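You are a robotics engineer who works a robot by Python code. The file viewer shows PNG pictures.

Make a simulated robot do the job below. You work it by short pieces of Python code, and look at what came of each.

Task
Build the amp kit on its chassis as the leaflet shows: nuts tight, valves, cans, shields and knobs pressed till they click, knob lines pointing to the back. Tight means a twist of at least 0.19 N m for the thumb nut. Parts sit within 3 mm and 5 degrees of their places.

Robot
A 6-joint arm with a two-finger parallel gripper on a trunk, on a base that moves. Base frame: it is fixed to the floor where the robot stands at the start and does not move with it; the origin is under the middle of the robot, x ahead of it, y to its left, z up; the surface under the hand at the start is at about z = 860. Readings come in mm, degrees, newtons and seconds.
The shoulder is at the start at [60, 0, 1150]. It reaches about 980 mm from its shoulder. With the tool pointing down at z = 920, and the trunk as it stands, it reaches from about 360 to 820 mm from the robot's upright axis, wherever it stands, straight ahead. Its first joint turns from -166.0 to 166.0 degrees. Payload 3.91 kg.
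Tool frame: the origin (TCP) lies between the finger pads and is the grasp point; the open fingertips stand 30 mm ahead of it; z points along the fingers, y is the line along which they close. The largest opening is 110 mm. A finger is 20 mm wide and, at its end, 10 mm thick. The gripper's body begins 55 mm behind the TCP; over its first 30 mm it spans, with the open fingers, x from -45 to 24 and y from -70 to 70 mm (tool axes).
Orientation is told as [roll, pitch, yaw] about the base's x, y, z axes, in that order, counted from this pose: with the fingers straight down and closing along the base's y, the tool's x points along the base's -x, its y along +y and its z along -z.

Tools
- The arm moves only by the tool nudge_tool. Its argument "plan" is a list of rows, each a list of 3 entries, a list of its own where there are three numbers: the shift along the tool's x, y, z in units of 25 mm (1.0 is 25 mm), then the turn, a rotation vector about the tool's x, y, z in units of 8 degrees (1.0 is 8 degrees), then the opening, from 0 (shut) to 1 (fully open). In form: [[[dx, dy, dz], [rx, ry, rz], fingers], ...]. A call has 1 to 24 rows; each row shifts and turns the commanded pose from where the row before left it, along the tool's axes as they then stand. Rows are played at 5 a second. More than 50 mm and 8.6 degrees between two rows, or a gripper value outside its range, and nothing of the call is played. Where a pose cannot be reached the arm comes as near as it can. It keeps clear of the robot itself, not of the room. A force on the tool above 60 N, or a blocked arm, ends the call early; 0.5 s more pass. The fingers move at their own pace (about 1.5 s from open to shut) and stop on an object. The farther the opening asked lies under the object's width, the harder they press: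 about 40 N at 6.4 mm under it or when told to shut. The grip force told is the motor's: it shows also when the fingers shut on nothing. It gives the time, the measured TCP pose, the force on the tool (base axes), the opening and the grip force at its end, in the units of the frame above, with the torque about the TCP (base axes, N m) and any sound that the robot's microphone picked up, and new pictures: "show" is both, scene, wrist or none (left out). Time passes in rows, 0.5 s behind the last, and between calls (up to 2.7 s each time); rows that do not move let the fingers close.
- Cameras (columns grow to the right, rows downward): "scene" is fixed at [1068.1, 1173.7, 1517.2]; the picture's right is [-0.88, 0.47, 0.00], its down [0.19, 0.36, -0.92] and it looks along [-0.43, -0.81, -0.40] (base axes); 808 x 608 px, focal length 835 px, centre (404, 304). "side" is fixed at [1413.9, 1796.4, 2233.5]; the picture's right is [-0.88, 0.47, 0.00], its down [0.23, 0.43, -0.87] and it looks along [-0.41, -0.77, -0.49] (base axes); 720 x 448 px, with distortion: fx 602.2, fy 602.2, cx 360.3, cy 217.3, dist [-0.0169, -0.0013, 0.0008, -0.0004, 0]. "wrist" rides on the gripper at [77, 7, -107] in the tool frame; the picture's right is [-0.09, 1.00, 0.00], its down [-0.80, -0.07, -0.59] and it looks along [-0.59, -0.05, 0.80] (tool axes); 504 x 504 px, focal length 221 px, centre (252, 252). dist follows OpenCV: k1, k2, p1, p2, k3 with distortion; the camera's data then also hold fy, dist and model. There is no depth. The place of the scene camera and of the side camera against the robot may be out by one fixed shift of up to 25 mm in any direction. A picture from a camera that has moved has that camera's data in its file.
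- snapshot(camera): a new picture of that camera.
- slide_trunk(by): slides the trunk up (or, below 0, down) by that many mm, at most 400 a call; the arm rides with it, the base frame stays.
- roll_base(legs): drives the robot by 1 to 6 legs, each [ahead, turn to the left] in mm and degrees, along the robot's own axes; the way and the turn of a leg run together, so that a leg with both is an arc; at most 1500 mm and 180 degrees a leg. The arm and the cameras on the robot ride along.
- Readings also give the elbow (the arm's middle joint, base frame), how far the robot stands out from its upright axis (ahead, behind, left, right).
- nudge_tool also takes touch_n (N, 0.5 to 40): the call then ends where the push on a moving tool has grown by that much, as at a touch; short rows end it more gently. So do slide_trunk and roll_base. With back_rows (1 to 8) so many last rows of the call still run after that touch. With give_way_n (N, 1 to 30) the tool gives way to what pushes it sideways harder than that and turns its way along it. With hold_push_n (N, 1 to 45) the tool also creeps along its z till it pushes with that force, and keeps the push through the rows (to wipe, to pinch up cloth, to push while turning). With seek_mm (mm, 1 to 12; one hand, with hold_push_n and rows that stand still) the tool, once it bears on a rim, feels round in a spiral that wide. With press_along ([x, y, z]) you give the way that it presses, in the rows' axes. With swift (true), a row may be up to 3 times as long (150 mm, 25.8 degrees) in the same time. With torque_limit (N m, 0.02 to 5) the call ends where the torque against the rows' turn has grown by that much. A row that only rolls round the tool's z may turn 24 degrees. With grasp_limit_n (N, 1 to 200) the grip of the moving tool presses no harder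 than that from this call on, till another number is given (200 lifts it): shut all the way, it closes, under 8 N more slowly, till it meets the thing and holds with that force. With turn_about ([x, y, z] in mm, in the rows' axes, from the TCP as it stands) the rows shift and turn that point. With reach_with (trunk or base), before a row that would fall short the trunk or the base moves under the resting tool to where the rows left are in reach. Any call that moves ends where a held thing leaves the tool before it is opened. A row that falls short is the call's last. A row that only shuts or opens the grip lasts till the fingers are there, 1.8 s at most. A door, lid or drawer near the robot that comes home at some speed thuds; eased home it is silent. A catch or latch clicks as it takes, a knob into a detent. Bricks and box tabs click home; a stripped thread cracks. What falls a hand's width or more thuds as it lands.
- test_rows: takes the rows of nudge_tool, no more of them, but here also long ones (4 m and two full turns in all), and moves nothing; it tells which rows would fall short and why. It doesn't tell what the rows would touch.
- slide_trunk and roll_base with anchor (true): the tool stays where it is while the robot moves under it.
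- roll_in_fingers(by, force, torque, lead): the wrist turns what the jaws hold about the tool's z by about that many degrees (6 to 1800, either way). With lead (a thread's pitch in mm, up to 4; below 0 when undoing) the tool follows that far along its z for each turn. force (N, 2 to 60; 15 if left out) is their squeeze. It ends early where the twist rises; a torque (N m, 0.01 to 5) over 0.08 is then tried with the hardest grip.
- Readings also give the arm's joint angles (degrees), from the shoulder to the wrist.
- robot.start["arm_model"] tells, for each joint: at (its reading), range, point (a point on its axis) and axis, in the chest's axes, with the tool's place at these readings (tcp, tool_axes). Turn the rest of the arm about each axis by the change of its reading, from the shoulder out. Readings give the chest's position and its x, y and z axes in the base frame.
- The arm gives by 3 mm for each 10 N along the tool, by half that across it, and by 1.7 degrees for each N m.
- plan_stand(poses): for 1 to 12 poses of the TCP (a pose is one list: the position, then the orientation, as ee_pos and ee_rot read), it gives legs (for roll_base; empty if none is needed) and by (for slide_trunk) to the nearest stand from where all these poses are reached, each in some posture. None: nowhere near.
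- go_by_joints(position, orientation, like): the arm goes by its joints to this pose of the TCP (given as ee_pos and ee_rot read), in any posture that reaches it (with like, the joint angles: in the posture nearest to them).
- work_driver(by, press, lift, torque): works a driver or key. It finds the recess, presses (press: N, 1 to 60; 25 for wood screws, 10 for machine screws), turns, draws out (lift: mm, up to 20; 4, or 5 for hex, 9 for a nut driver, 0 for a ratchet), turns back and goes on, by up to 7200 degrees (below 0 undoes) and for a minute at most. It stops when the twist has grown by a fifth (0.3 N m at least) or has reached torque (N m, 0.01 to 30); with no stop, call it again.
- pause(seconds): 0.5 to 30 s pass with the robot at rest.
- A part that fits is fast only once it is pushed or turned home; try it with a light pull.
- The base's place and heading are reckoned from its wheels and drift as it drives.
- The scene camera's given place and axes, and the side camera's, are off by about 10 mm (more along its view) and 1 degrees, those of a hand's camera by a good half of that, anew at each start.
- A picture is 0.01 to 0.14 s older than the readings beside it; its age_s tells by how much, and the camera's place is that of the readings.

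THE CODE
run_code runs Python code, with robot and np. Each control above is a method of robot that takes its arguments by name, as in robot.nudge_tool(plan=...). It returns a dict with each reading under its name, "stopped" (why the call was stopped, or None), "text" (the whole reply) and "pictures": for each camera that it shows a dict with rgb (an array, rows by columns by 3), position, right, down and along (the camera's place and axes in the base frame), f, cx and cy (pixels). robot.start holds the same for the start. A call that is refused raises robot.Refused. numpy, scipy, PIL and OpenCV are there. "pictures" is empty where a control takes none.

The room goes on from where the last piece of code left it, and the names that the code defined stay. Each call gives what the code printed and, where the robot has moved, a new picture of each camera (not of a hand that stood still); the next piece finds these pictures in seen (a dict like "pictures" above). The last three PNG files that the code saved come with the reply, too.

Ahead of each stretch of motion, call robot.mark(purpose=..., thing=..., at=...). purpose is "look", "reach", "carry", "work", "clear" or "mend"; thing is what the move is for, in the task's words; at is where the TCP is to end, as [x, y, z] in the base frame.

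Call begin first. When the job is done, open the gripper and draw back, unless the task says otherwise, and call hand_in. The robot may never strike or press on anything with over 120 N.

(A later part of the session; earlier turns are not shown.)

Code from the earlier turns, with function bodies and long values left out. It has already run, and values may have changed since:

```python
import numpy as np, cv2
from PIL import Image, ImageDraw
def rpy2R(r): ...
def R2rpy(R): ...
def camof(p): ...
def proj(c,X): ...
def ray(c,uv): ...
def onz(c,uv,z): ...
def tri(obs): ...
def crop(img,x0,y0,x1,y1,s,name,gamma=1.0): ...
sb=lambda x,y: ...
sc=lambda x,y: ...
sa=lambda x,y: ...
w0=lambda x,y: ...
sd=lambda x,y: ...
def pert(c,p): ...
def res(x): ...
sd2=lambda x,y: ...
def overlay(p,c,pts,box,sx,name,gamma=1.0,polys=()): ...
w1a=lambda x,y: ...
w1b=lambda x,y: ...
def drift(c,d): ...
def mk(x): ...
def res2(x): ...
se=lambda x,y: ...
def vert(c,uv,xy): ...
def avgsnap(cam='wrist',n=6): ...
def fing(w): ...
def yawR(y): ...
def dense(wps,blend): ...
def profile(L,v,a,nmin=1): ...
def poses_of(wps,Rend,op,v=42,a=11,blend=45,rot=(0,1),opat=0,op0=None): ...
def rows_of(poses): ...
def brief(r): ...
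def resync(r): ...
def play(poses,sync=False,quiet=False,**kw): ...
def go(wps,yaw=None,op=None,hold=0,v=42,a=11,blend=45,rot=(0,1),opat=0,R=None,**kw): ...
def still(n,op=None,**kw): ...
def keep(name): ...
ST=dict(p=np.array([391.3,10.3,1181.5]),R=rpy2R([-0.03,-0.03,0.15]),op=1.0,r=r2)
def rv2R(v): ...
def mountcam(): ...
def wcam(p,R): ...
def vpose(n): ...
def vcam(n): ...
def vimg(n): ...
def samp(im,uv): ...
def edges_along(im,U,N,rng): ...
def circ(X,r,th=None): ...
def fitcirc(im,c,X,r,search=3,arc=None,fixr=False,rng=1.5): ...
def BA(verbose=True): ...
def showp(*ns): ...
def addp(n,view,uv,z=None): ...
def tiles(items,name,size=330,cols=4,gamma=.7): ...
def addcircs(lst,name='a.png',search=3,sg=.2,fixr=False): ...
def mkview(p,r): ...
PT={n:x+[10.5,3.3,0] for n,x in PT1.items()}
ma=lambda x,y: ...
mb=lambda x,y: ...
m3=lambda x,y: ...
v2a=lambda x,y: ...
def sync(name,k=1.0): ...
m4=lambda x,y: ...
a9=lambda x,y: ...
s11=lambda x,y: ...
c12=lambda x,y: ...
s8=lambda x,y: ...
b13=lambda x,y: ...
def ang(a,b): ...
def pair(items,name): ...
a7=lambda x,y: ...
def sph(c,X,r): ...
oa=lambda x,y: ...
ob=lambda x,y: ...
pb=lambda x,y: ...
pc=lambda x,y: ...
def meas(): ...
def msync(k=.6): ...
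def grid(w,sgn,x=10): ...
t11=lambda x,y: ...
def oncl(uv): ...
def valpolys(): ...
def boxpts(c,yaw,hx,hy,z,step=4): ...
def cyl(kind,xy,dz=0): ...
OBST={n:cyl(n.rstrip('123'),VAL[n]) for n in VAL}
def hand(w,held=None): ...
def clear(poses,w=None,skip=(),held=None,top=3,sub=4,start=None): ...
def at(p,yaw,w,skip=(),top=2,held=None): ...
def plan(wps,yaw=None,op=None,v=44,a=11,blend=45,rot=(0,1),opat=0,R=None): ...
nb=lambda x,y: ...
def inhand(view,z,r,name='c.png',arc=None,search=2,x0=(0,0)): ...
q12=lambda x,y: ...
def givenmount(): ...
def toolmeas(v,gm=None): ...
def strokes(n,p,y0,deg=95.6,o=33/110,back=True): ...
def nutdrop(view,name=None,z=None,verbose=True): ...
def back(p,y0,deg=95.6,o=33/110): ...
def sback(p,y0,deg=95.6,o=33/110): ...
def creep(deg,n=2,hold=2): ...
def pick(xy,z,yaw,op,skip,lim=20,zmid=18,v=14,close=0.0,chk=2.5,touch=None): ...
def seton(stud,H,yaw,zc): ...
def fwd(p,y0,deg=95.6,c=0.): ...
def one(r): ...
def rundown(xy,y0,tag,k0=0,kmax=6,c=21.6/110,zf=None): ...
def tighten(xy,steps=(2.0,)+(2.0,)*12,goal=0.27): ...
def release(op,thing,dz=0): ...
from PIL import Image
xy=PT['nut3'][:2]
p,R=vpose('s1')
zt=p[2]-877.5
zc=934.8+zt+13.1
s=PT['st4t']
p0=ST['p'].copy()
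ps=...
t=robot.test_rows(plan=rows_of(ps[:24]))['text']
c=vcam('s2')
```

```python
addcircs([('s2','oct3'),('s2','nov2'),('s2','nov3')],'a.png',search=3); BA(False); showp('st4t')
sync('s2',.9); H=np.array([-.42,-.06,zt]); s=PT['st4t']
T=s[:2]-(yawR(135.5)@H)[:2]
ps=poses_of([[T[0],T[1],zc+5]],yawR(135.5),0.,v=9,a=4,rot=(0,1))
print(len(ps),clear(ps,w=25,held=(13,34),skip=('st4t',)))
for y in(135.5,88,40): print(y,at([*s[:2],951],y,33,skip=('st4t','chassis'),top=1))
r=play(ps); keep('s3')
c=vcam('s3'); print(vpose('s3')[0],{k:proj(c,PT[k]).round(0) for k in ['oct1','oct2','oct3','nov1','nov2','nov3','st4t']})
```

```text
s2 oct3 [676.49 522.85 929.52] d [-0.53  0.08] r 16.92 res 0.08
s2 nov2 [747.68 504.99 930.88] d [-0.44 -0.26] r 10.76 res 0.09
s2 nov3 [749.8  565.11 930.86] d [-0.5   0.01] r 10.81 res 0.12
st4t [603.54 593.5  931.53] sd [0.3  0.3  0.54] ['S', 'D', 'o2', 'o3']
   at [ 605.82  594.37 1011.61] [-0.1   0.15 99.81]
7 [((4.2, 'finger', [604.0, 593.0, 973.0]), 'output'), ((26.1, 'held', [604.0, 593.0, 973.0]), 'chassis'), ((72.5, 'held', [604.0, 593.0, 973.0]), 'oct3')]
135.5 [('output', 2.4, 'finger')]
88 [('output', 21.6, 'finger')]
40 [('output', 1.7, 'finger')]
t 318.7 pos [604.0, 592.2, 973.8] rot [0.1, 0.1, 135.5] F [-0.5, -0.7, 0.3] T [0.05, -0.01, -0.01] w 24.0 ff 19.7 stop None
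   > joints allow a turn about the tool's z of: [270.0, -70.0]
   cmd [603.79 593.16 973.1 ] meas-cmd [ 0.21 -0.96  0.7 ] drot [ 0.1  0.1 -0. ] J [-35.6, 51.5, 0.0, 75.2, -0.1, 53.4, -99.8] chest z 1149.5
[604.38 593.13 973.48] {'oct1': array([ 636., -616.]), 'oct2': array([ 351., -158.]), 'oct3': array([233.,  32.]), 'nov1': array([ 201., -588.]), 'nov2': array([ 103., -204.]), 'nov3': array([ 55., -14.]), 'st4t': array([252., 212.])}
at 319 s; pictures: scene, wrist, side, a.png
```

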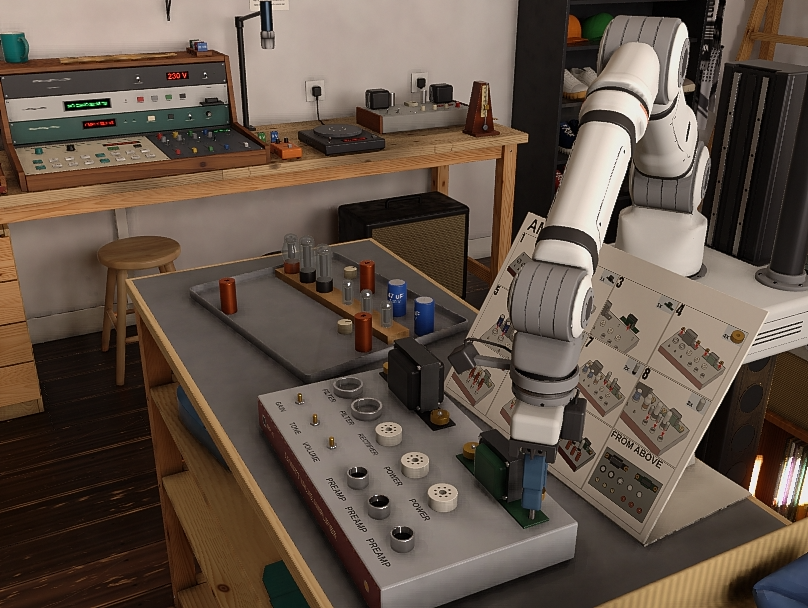

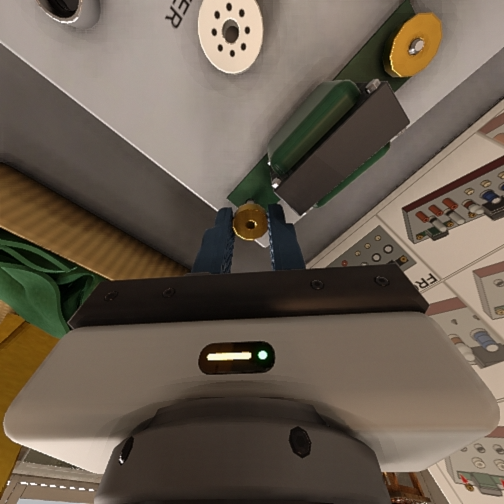

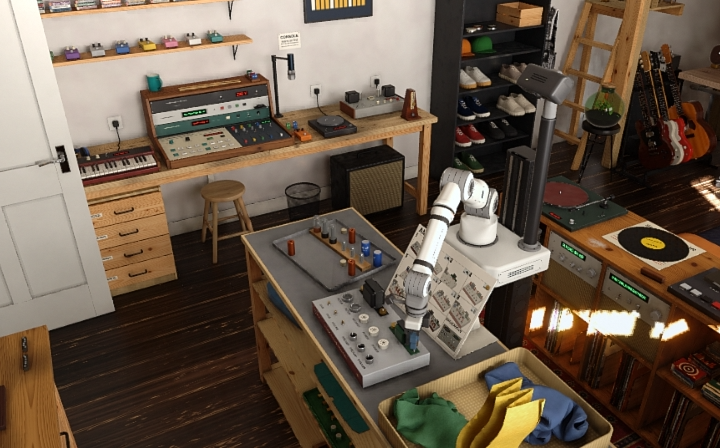

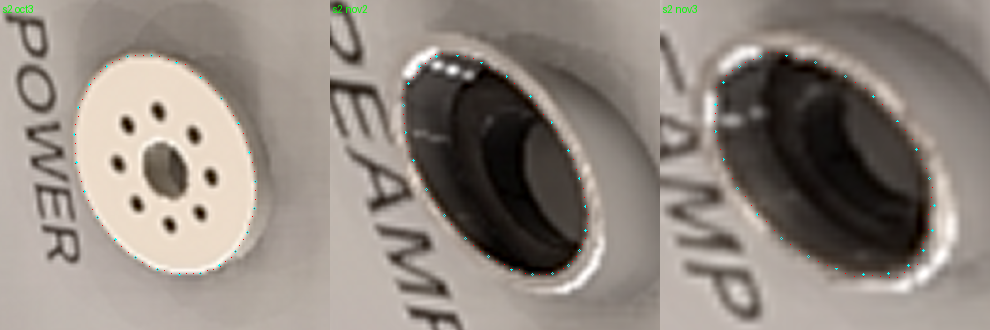

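```python
addcircs([('s3','oct3',[(0,100),(170,356)])],'b.png',search=2); BA(False); showp('st4t'); 
H2=inhand('s3',zt,3.1); sync('s3',.85)
H=(H+H2)/2
r=seton(PT['st4t'],H,135.5,zc); keep('s4'); t=nutdrop('s4'); tiles([t],'a.png',size=400,gamma=.6)
```

```text
s3 oct3 [677.77 523.33 929.59] d [0.87 0.5 ] r 17.00 res 0.06
st4t [603.68 593.59 931.42] sd [0.28 0.29 0.54] ['S', 'D', 'o2', 'o3']
   in hand [-0.44 -0.37 20.2 ] r 3.06 res 0.01
   at [603.8  592.85 973.38] [  0.1   0.1 135.5]
t 321.0 pos [603.6, 593.6, 954.2] rot [0.2, 0.1, 135.5] F [0.5, 0.3, 0.2] T [0.02, 0.02, -0.03] w 24.0 ff 19.1 stop None
   > joints allow a turn about the tool's z of: [270.0, -70.0]
   cmd [603.84 593.13 954.1 ] meas-cmd [-0.24  0.47  0.1 ] drot [ 0.2  0.1 -0. ] J [-35.6, 53.1, 0.0, 75.3, -0.1, 51.7, -99.7] chest z 1149.5
   meas [603.88 593.69 954.21] [  0.16   0.07 135.5 ] target [603.84 593.13]
s4 tip [ 0.58  0.33 19.41] 2.21 rim [0.9  0.45] [1.24 0.53] 12.92 tip above nut top: 0.57 1.16
at 321 s; pictures: scene, wrist, side, b.png, c.png, a.png
```

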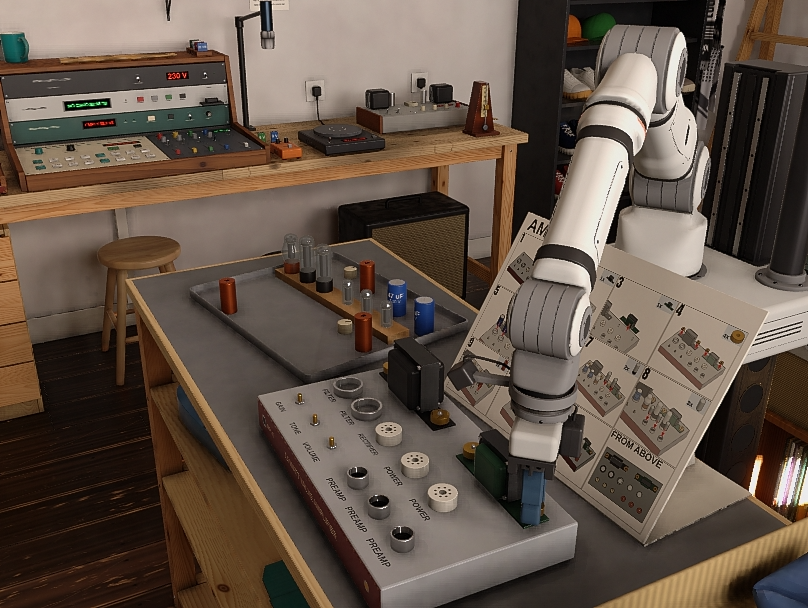

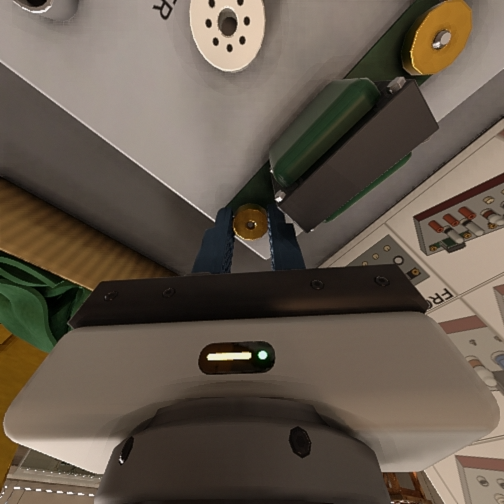

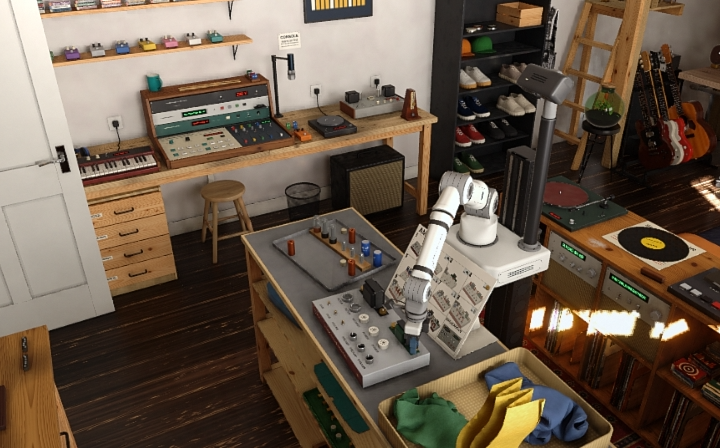

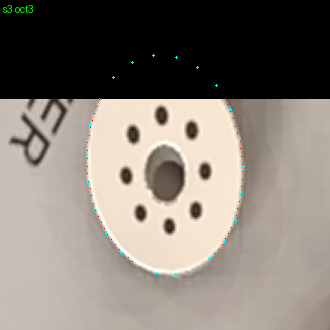

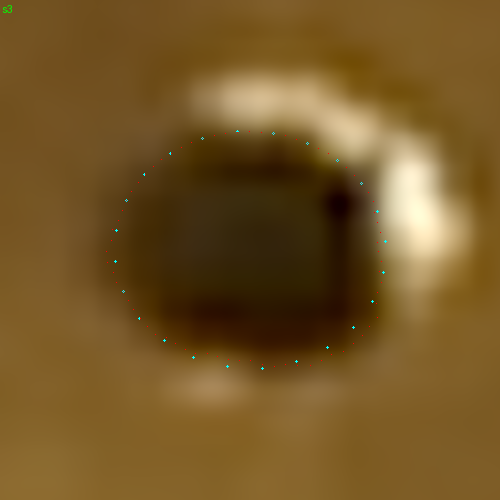

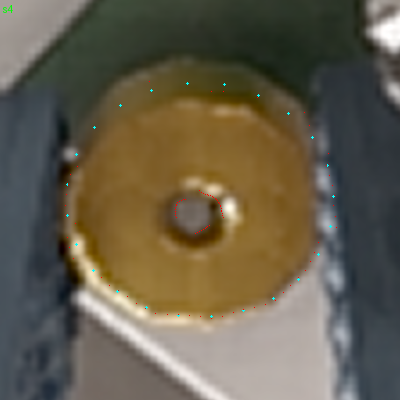

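```python
xy=np.array([603.8,593.5])
robot.mark(purpose='work',thing='thumb nut',at=[603.8,593.5,951.])
pz=np.array([xy[0],xy[1],ST['p'][2]-.3])
r=play(fwd(pz,135.5),hold_push_n=5); keep('s5'); print(vpose('s5')[0],ST['p'])
ST['p']=np.array([xy[0],xy[1],r['ee_pos'][2]-1.3]); ST['R']=yawR(39.9)
nutdrop('s5')
if r['stopped'] is None and abs(r['ft_torque'][2])<.1: r=rundown(xy,135.6,'u',0,3)
```

```text
t 322.7 pos [603.2, 592.3, 953.2] rot [0.3, -0.3, 40.0] F [-1.6, -0.4, 4.6] T [-0.13, -0.07, 0.01] w 22.9 ff 19.1 stop None
   > joints allow a turn about the tool's z of: [170.0, -160.0]
   cmd [603.8  593.5  953.91] meas-cmd [-0.6  -1.2  -0.71] drot [ 0.3 -0.3  0.1] J [-35.4, 53.1, 0.0, 75.7, 0.5, 51.0, -4.7] chest z 1149.5
[603.44 592.5  953.09] [603.8  593.5  953.91]
s5 tip [ 0.16  0.19 18.29] 1.96 rim [0.53 0.02] [0.08 0.08] 12.18 tip above nut top: 0.64 -0.15
  t 329.0 pos [603.4, 592.4, 951.5] yaw [0.1, -0.2, 39.6] F [0.4, 2.5, 3.2] Tz 0.02 w 23.4 ff 8.8  []
u0 tip [ 0.64  0.13 16.06] 1.96 rim [1.28 0.08] [ 0.79 -0.08] 12.12 tip above nut top: 1.09 0.25
  t 335.5 pos [604.0, 593.6, 951.6] yaw [0.3, -0.5, 39.7] F [0.9, 2.6, -0.3] Tz 0.0 w 23.3 ff 9.8  []
u1 tip [ 1.1   0.21 16.54] 1.93 rim [2.08 0.09] [1.49 0.11] 12.05 tip above nut top: 1.68 0.67
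  t 341.6 pos [603.6, 593.4, 951.9] yaw [0.2, -0.5, 39.5] F [1.3, 2.8, -0.1] Tz 0.01 w 23.3 ff 11.3  []
u2 tip [ 0.73  0.23 16.69] 2.0 rim [2.06 0.03] [1.45 0.09] 12.04 tip above nut top: 2.27 1.22
at 342 s; pictures: scene, wrist, side, a.png
```

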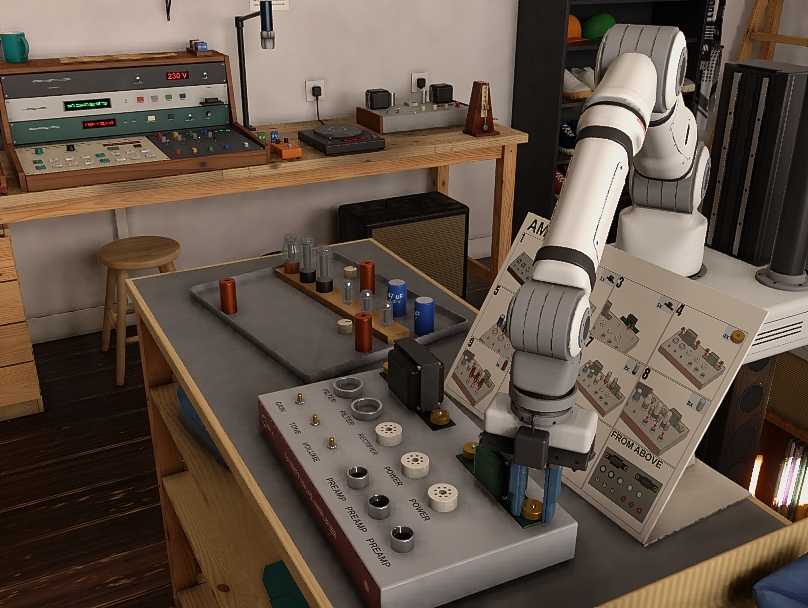

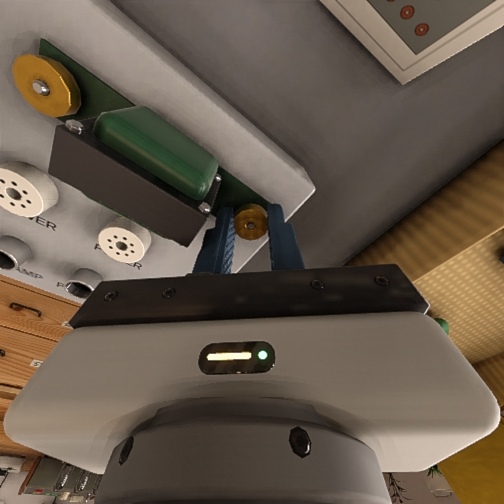

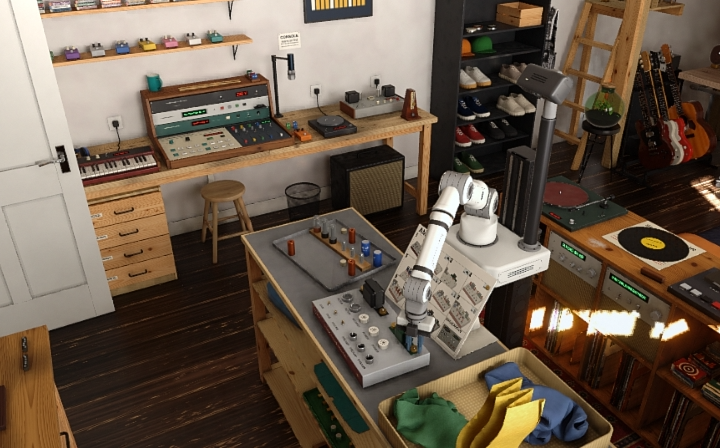

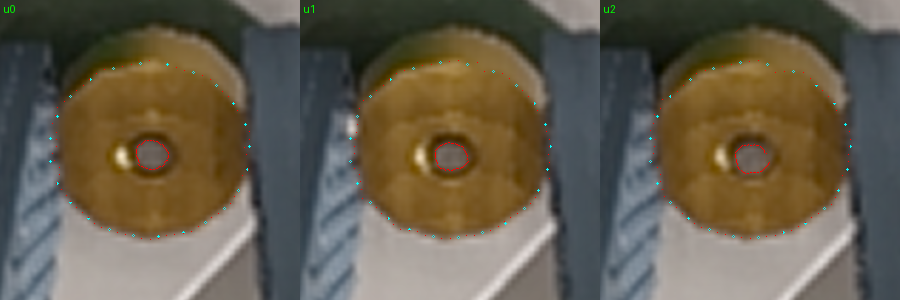

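```python
xy=np.array([603.9,593.8])
r=rundown(xy,135.8,'u',3,10,zf=951.6)
```

```text
t 347.5 pos [603.8, 593.5, 951.6] yaw [0.2, -0.4, 39.9] F [-0.7, 1.0, 0.3] Tz 0.01 w 23.3 ff 10.6  []
u3 tip [ 0.75  0.22 16.69] 1.97 rim [2.27 0.15] [1.64 0.11] 12.01 tip above nut top: 2.60 1.52
  t 353.6 pos [604.1, 593.8, 951.2] yaw [0.2, -0.1, 40.2] F [0.4, 2.4, 0.1] Tz 0.02 w 23.4 ff 8.4  []
u4 tip [ 1.78 -1.87 16.74] 2.2 rim [ 2.7  -0.02] [2.08 0.12] 12.03 tip above nut top: 1.57 0.51
  t 360.1 pos [604.1, 593.8, 951.1] yaw [0.1, -0.1, 40.2] F [-0.5, 1.2, 1.0] Tz -0.04 w 23.3 ff 9.9  []
u5 tip [ 1.99 -1.72 16.44] 2.29 rim [3.12 0.14] [2.4  0.18] 11.96 tip above nut top: 1.95 0.70
  t 368.1 pos [604.1, 593.7, 951.1] yaw [0.4, -0.3, 40.2] F [1.8, 3.8, -0.1] Tz 0.01 w 23.3 ff 11.9  []
u6 tip [ 2.95 -2.08 16.02] 1.76 rim [3.74 0.34] [2.9  0.32] 11.88 tip above nut top: 1.34 -0.09
  t 375.2 pos [603.8, 594.0, 951.4] yaw [-0.2, -0.3, 134.6] F [-0.8, 0.4, 1.6] Tz -0.13 w 23.3 ff 11.8 stopped in row 18: the torque grew by the amount asked; the commanded pose is now the measured one []
at 375 s; pictures: scene, wrist, side, a.png
```

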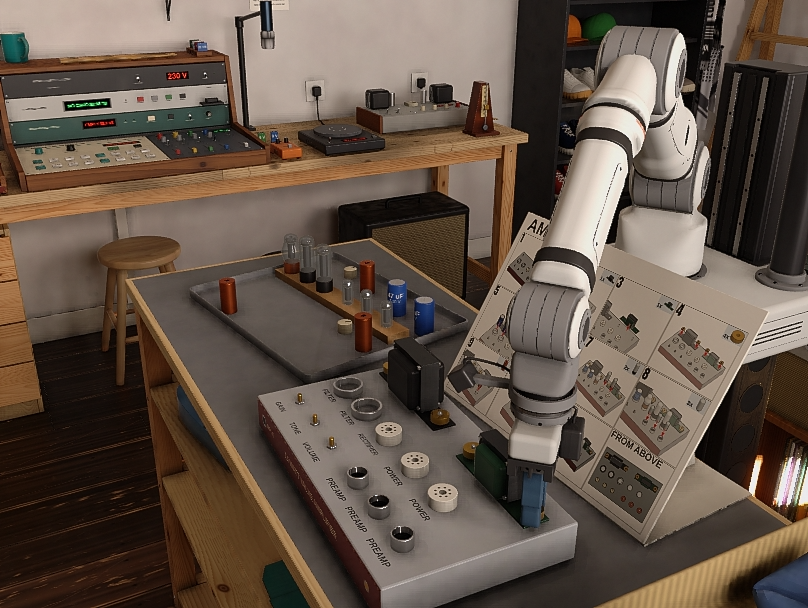

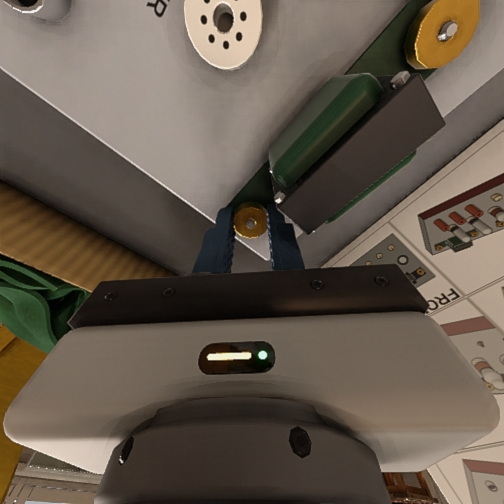

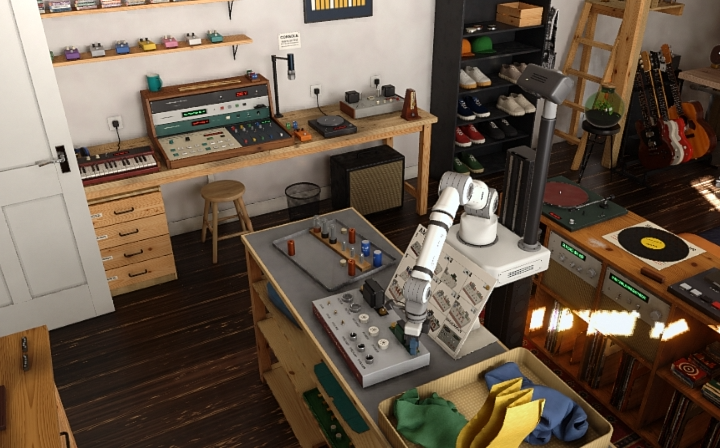

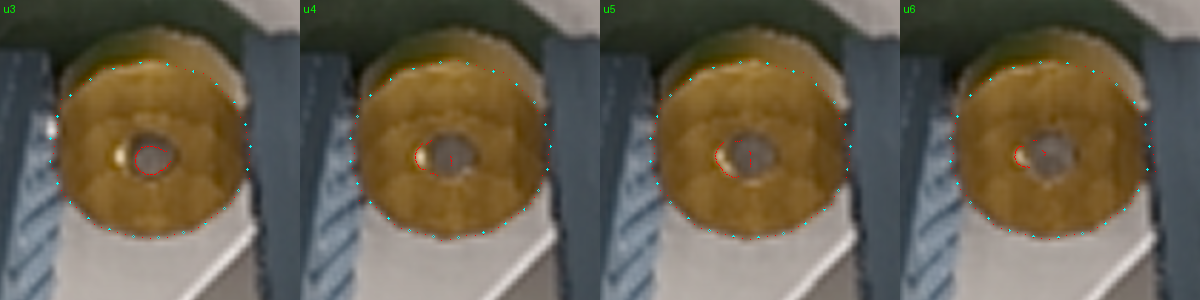

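```python
r=tighten(xy)
```

```text
t 375.7 pos [603.8, 594.0, 951.4] yaw [-0.2, -0.3, 134.6] F [-1.2, -0.5, 1.4] Tz -0.05 w 22.7 ff 39.2  []
  yaw 130.1 J -94.8 T [0.04, 0.04, 0.19] F [-0.2, -0.6, 1.1] w 22.7 []
  yaw 127.6 J -92.3 T [-0.06, -0.04, 0.26] F [-1.0, -0.7, 1.5] w 22.7 []
  yaw 126.8 J -91.3 T [-0.05, 0.05, 0.26] F [1.0, 1.2, 0.8] w 22.7 []
  yaw 125.2 J -89.8 T [-0.04, 0.08, 0.2] F [-1.2, -0.3, 1.3] w 22.7 []
  yaw 123.3 J -87.9 T [-0.02, 0.03, 0.27] F [-1.1, 0.5, 2.2] w 22.7 []
  yaw 121.9 J -86.6 T [-0.07, 0.04, 0.29] F [-0.7, 0.0, 1.4] w 22.7 []
at 380 s; pictures: scene, wrist, side
```

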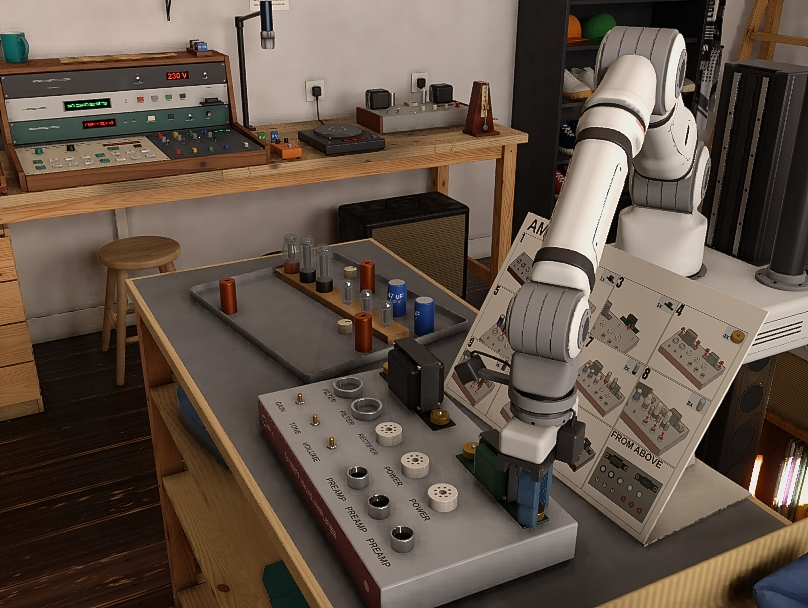

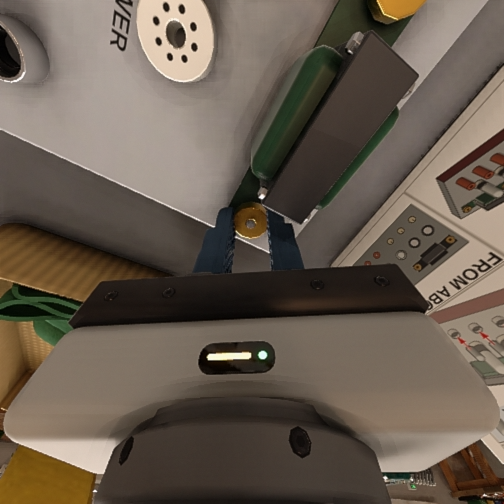

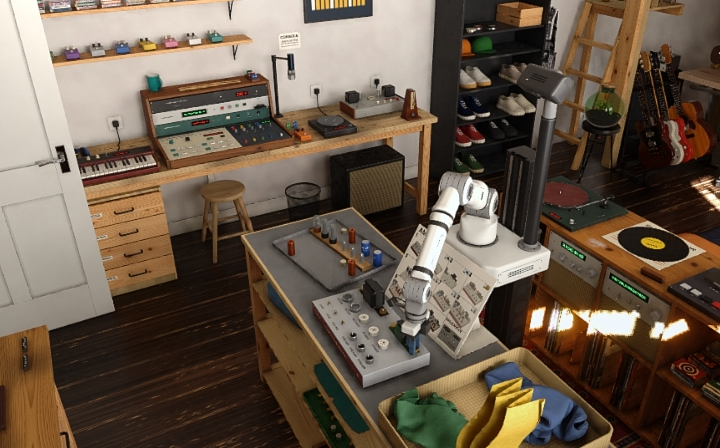

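```python
def release(op,thing,dz=0,k=.3):
    robot.mark(purpose='clear',thing=thing,at=[float(ST['p'][0]),float(ST['p'][1]),float(ST['p'][2]+70)])
    r=play([(ST['p']+[0,0,dz],ST['R'],op)],quiet=True); one(r); print('   cmd',ST['p'],R2rpy(ST['R'])); msync(k); return r
r=release(.3,'thumb nut')
OBST['nutD']=np.array([[603.7,593.6,13,932.]])
for k in('can1','can2'):
    for yaw in(100,70,40,10,-20): print(k,yaw,at([*PT[k][:2],918.3],yaw,50,skip=(k,),top=2))
for k in('cl1','cl2'):
    for yaw in(90,60,30,0): print(k,yaw,at([*PT[k][:2],968],yaw,45,skip=(k,),top=2))
showp('can1','can2','cl1','cl2')
```

```text
t 380.7 pos [603.0, 593.7, 951.0] yaw [0.1, -0.3, 121.4] F [-0.1, -0.4, 0.3] Tz -0.02 w 32.6 ff 0.1  []
   cmd [604.04 593.84 951.69] [ -0.09  -0.33 121.38]
   meas [603.18 594.02 951.08] [  0.09  -0.3  121.36] err [-0.86  0.19 -0.62]
can1 100 [('rack', 11.3, 'tip'), ('pre2', 15.8, 'finger')]
can1 70 [('rack', 11.2, 'tip'), ('pre2', 17.3, 'finger')]
can1 40 [('rack', 19.2, 'tip'), ('pre2', 35.3, 'finger')]
can1 10 [('kn1', 25.6, 'tip'), ('rack', 34.7, 'tip')]
can1 -20 [('kn1', 18.8, 'tip'), ('rack', 19.6, 'tip')]
can2 100 [('rack', 6.3, 'tip'), ('pre3', 17.0, 'finger')]
can2 70 [('rack', 6.3, 'tip'), ('pre3', 14.7, 'finger')]
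can2 40 [('rack', 10.3, 'tip'), ('pre3', 16.4, 'finger')]
can2 10 [('rack', 24.9, 'tip'), ('pre3', 34.6, 'finger')]
can2 -20 [('rack', 21.1, 'tip'), ('can1', 34.6, 'finger')]
cl1 90 [('mains', 14.5, 'finger'), ('nutA', 31.5, 'tip')]
cl1 60 [('mains', 14.2, 'finger'), ('chassis', 27.3, 'tip')]
cl1 30 [('cl2', 17.9, 'tip'), ('mains', 18.5, 'finger')]
cl1 0 [('cl2', 17.2, 'tip'), ('chassis', 23.0, 'tip')]
cl2 90 [('mains', 9.9, 'finger'), ('chassis', 31.6, 'tip')]
cl2 60 [('mains', 9.6, 'finger'), ('chassis', 27.4, 'tip')]
cl2 30 [('cl1', 17.2, 'tip'), ('mains', 18.6, 'finger')]
cl2 0 [('cl1', 16.6, 'tip'), ('oct1', 21.9, 'tip')]
can1 [433.27 -57.32 926.24] sd [0.25 0.25 0.57] ['S', 'v0', 'D', 'v1', 'v2', 's0']
can2 [427.96  35.41 926.24] sd [0.27 0.3  0.57] ['S', 'v0', 'D', 'v1', 'v2']
cl1 [666.59 243.   926.49] sd [0.16 0.22 0.53] ['S', 'D', 'n2', 'o2', 'n3', 'n4', 'n7', 'n6', 'n10']
cl2 [669.13 307.94 926.43] sd [0.17 0.2  0.53] ['S', 'D', 'n2', 'o2', 'o3', 'n3', 'n4', 'n7', 'n6', 'n10']
at 381 s; pictures: scene, wrist, side
```

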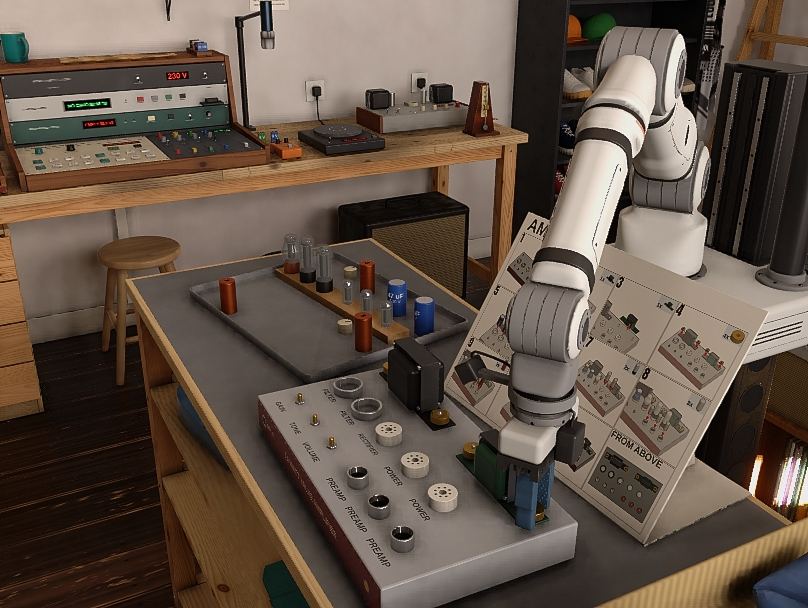

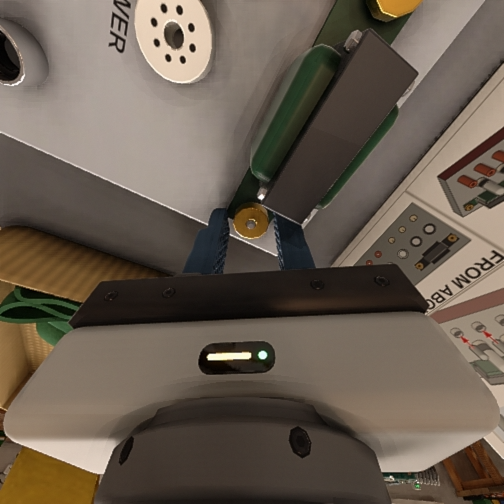

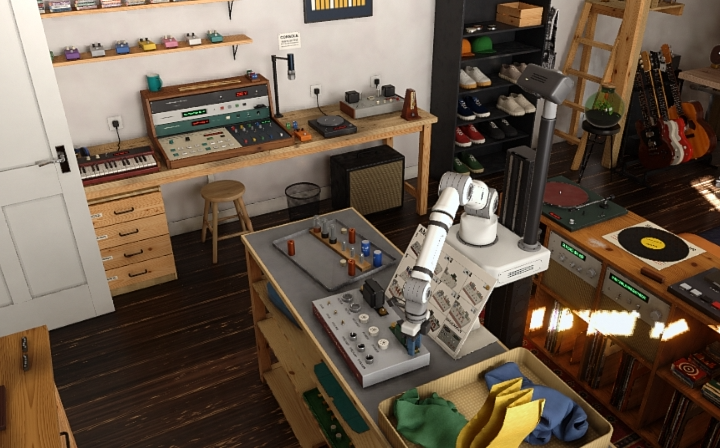

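```python
p0=ST['p'].copy(); q=PT['can2'][:2]
robot.mark(purpose='reach',thing='filter can',at=[float(q[0]),float(q[1]),919.])
ps=plan([[p0[0],p0[1],1040],[535,240,1052],[q[0],q[1],1020],[q[0],q[1],966]],yaw=92,op=52/110,v=48,a=12,blend=40,rot=(.15,.85),opat=.25)
print(len(ps),clear(ps,skip=('nutD','st4t'),top=5))
r=play(ps); keep('c0'); p,R=vpose('c0'); print(p)
c=vcam('c0'); print({k:proj(c,PT[k]).round(0) for k in['kn1','kn2','kn3','shB','shC','can1','can2']})
```

```text
19 [((9.8, 'finger', [604.0, 594.0, 953.0]), 'output'), ((10.0, 'tip', [604.0, 594.0, 953.0]), 'chassis'), ((12.3, 'tip', [428.0, 35.0, 966.0]), 'can2'), ((18.7, 'tip', [428.0, 35.0, 966.0]), 'pre3'), ((29.0, 'tip', [555.0, 342.0, 1049.0]), 'mains')]
t 385.0 pos [428.3, 33.9, 965.7] rot [0.0, -0.3, 92.2] F [0.2, -0.6, -0.1] T [-0.03, -0.03, -0.01] w 51.8 ff 0.2 stop None
   > joints allow a turn about the tool's z of: [290.0, -50.0]
   cmd [427.96  35.41 966.  ] meas-cmd [ 0.34 -1.51 -0.3 ] drot [ 0.  -0.3  0.2] J [26.5, 26.3, 0.0, 129.2, 0.6, 24.5, -119.2] chest z 1149.5
[428.73  33.96 965.26]
{'kn1': array([297., -87.]), 'kn2': array([  103., -1923.]), 'kn3': array([ 91., 115.]), 'shB': array([ 161., -644.]), 'shC': array([106., 229.]), 'can1': array([234.,  55.]), 'can2': array([252., 214.])}
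at 385 s; pictures: scene, wrist, side
```

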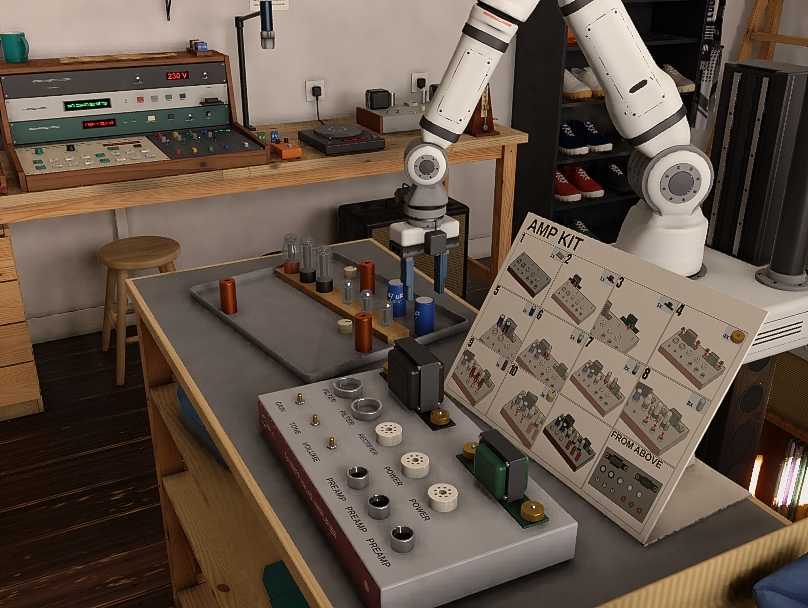

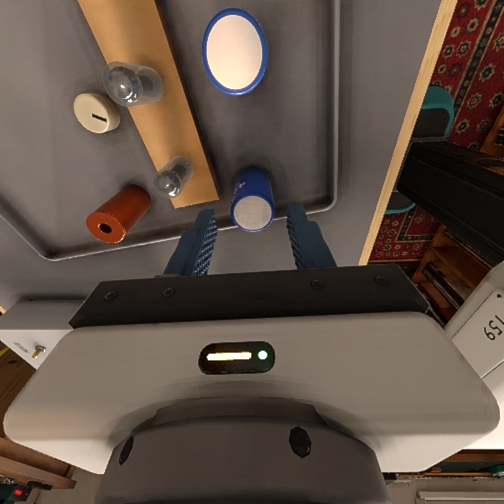

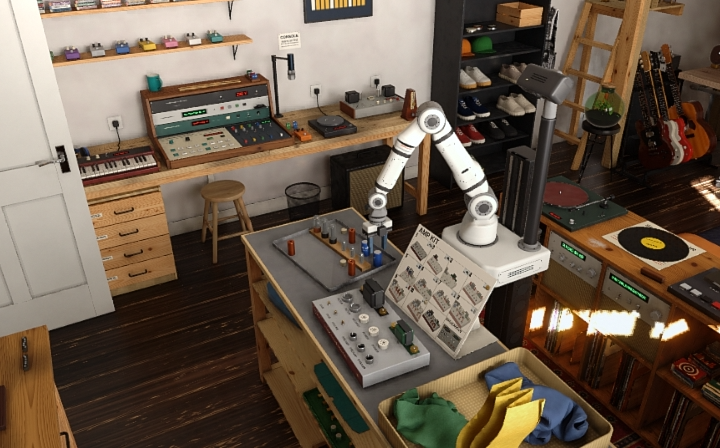

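```python
addcircs([('c0','can1'),('c0','can2'),('c0','kn3'),('c0','shC')],'a.png',search=3); BA(False); showp('can2','can1')
sync('c0',.8); q=PT['can2'][:2]
ps=poses_of([[q[0],q[1],945],[q[0],q[1],919]],yawR(92),52/110,v=13,a=5,blend=8,rot=(0,.4))
print(clear(ps,skip=('can2',)))
ps+=[ps[-1],(ps[-1][0],ps[-1][1],0.)]
r=play(ps,grasp_limit_n=200); keep('c1'); p,R=vpose('c1'); zt=p[2]-PT['can2'][2]; print(p,zt)
H=inhand('c1',zt,14.75,arc=[(-40,40),(140,220)])
```

```text
c0 can1 [432.86 -57.32 926.24] d [-0.42 -0.  ] r 14.62 res 0.01
c0 can2 [427.56  35.18 926.24] d [-0.4  -0.23] r 14.67 res 0.09
c0 kn3 [548.68 -32.11 882.05] d [-0.34 -0.12] r 12.74 res 0.10
c0 shC [548.46  42.95 925.59] d [-0.26 -1.15] r 14.25 res 0.13
can2 [427.72  35.4  926.25] sd [0.22 0.26 0.56] ['S', 'v0', 'D', 'v1', 'v2', 'c0']
can1 [433.12 -57.21 926.25] sd [0.21 0.21 0.56] ['S', 'v0', 'D', 'v1', 'v2', 's0', 'c0']
   at [428.63  34.36 965.59] [ 0.   -0.19 92.25]
[((7.0, 'tip', [428.0, 35.0, 919.0]), 'rack'), ((13.5, 'finger', [428.0, 35.0, 933.0]), 'pre3'), ((64.6, 'body', [428.0, 35.0, 919.0]), 'shC')]
t 387.5 pos [428.5, 35.7, 919.2] rot [0.2, 0.3, 91.9] F [0.5, -0.6, 0.6] T [-0.01, 0.0, 0.0] w 34.1 ff 40.3 stop None
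   > mean force: [-0.16, -0.15, 0.13]
   > joints allow a turn about the tool's z of: [290.0, -50.0]
   cmd [427.72  35.4  919.  ] meas-cmd [0.78 0.3  0.2 ] drot [ 0.2  0.3 -0.1] J [26.1, 33.0, 0.0, 129.2, -0.9, 17.8, -116.9] chest z 1149.6
[428.01  35.67 918.96] -7.284053916238918
   in hand [-0.74 -0.12 -7.28] r 14.75 res 0.11
at 388 s; pictures: scene, wrist, side, a.png, c.png
```

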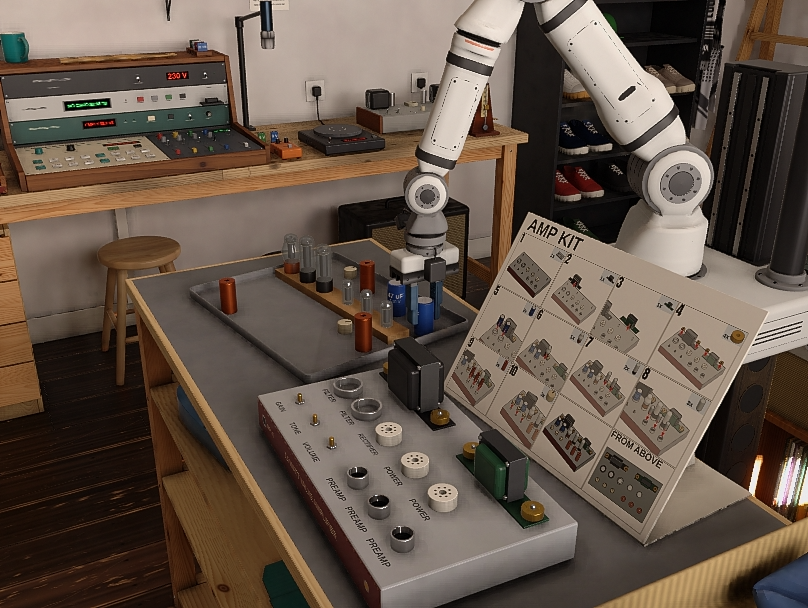

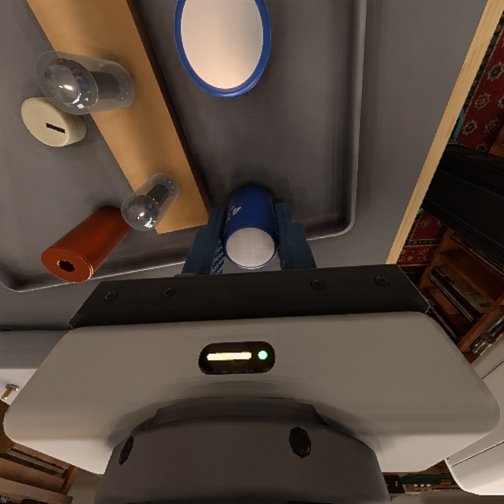

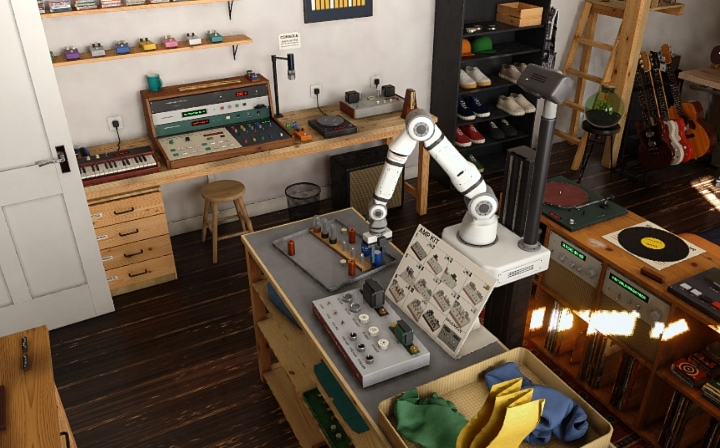

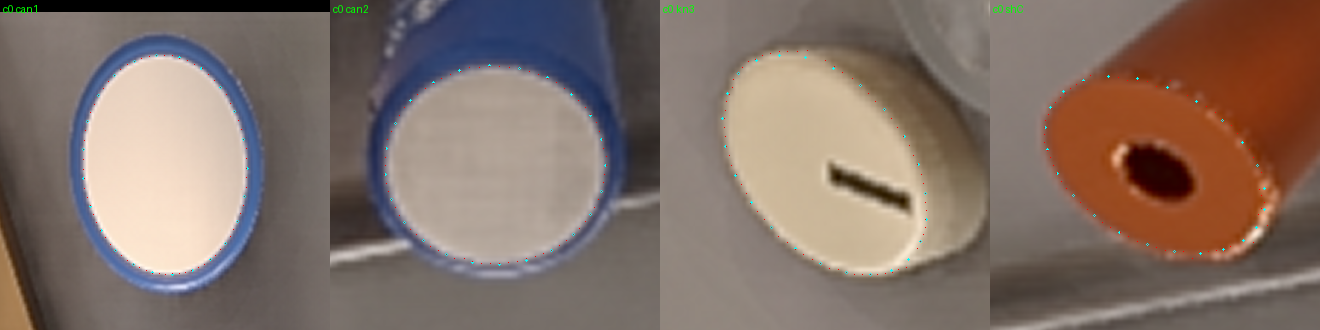

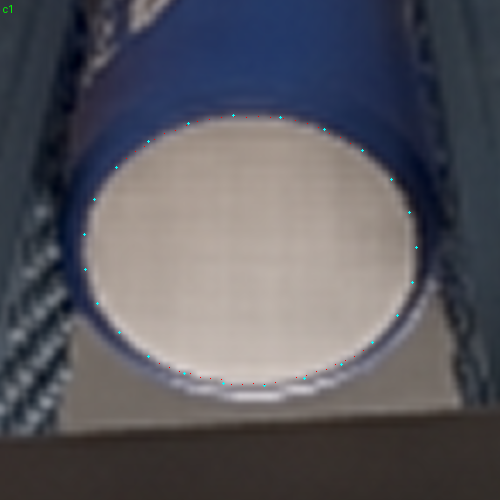

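```python
del OBST['can2']; sync('c1',.3)
zb=zt+61.45; s=PT['cl2']; p0=ST['p'].copy(); zc=926.5+zb
robot.mark(purpose='carry',thing='filter can',at=[float(s[0]),float(s[1]),float(915+zb)])
ps=plan([[p0[0],p0[1],1010],[560,150,1066],[s[0]+3,s[1]-8,1066],[s[0],s[1],1020],[s[0],s[1],zc+6]],yaw=90,op=0.,v=42,a=11,blend=35)
print(len(ps),clear(ps,w=35,held=(17.5,zb),skip=('cl2',),top=5))
r=play(ps); keep('c2'); H=inhand('c2',zt,14.7)
c=vcam('c2'); print(vpose('c2')[0],{k:proj(c,PT[k]).round(0) for k in ['cl1','cl2','oct1','sh1t','sh2t','sh3t']})
```

```text
at [427.8   35.48 918.99] [ 0.06  0.07 91.95]
17 [((10.7, 'tip', [428.0, 35.0, 921.0]), 'rack'), ((15.2, 'finger', [669.0, 308.0, 987.0]), 'mains'), ((17.5, 'held', [669.0, 308.0, 987.0]), 'chassis'), ((20.8, 'finger', [428.0, 35.0, 933.0]), 'pre3'), ((27.3, 'held', [669.0, 308.0, 987.0]), 'cl1')]
t 391.4 pos [670.8, 308.4, 985.1] rot [0.1, -0.2, 90.2] F [0.0, -0.9, 0.2] T [-0.02, 0.0, 0.03] w 34.1 ff 39.6 stop None
   > joints allow a turn about the tool's z of: [250.0, -90.0]
   cmd [669.11 307.95 986.67] meas-cmd [ 1.69  0.45 -1.57] drot [ 0.1 -0.2  0.2] J [-9.1, 44.3, 0.0, 87.6, 0.1, 48.2, -81.0] chest z 1149.5
   in hand [-0.76 -0.11 -7.28] r 14.74 res 0.08
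[670.06 307.95 985.27] {'cl1': array([248., 110.]), 'cl2': array([252., 202.]), 'oct1': array([256., 267.]), 'sh1t': array([143., 117.]), 'sh2t': array([167., 200.]), 'sh3t': array([184., 256.])}
at 391 s; pictures: scene, wrist, side, c.png
```

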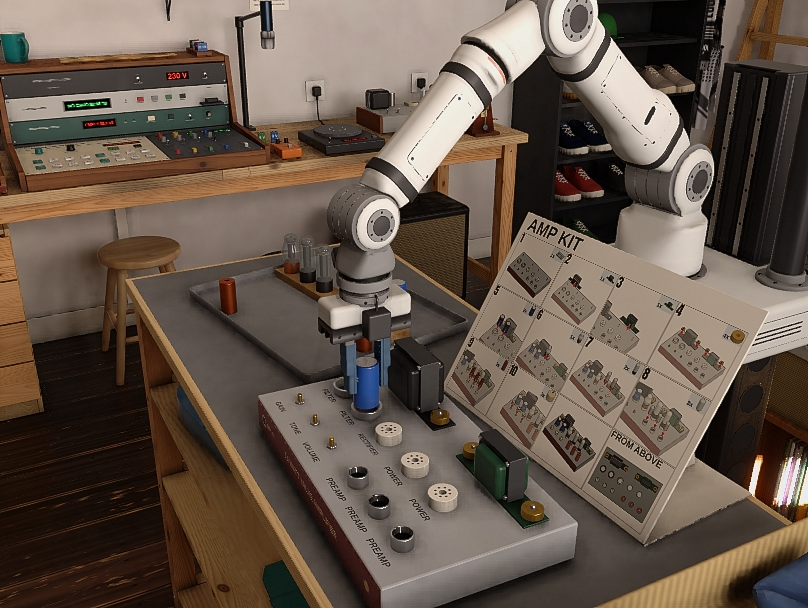

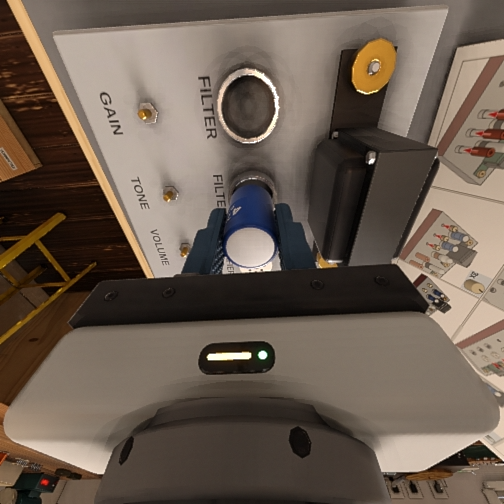

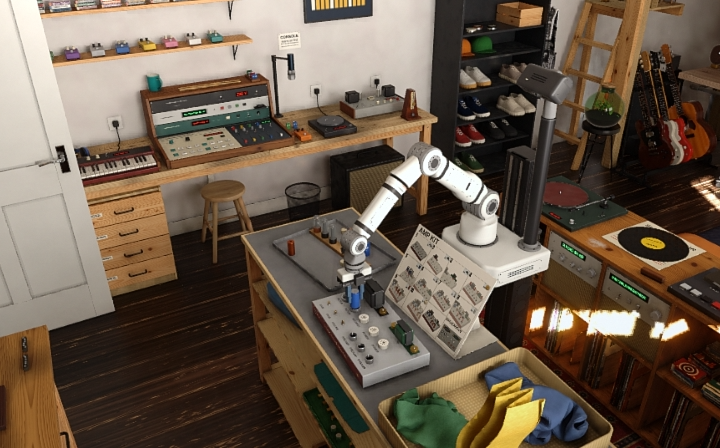

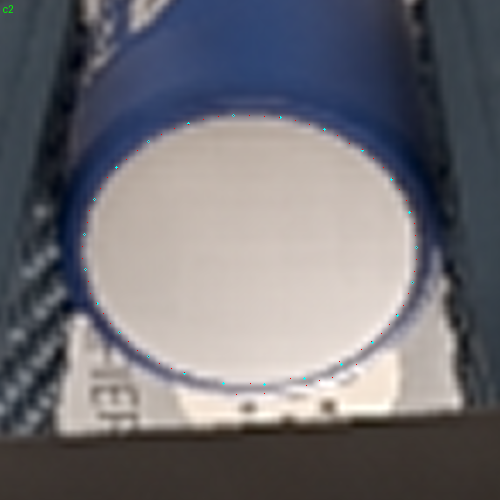

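```python
def zoom(view,box,polys=(),name='a.png',s=10,gamma=.6,pts=()):
    im=vimg(view); a=(255*(np.clip(im,0,255)/255.)**gamma).astype(np.uint8)
    t=Image.fromarray(a).transform((int((box[2]-box[0])*s),int((box[3]-box[1])*s)),Image.EXTENT,box,Image.BICUBIC); d=ImageDraw.Draw(t)
    cols=[(0,255,255),(255,0,0),(0,255,0),(255,0,255),(255,255,0)]
    for i,U in enumerate(polys):
        for q in (np.array(U)-box[:2])*s: d.ellipse([q[0]-1.2,q[1]-1.2,q[0]+1.2,q[1]+1.2],fill=cols[i%5])
    t.save(name); return t
addcircs([('c2','cl1')],'b.png',search=3); BA(False); print(vpose('c2')[0],R2rpy(vpose('c2')[1])); showp('cl1','cl2')
c=vcam('c2'); mc=mountcam()
zoom('c2',(215,160,290,230),[proj(c,circ(PT['cl2'],17.9)),proj(mc,circ([H[0],H[1],zb-1],17.5)),proj(c,circ(PT['cl2'],21.2))],'a.png',s=12)
zoom('c2',(205,60,295,150),[proj(c,circ(PT['cl1'],17.9)),proj(c,circ(PT['cl1']*[1,1,0]+[0,0,915],17.9))],'c.png',s=8);
```

```text
c2 cl1 [666.42 242.33 926.41] d [-0.15 -0.63] r 17.66 res 0.12
[670.2  308.43 985.3 ] [ 0.06 -0.14 90.21]
cl1 [666.59 242.87 926.33] sd [0.15 0.21 0.53] ['S', 'D', 'n2', 'o2', 'n3', 'n4', 'n7', 'n6', 'n10', 'c2']
cl2 [669.13 307.88 926.29] sd [0.16 0.2  0.52] ['S', 'D', 'n2', 'o2', 'o3', 'n3', 'n4', 'n7', 'n6', 'n10']
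at 391 s; pictures: b.png, a.png, c.png
```

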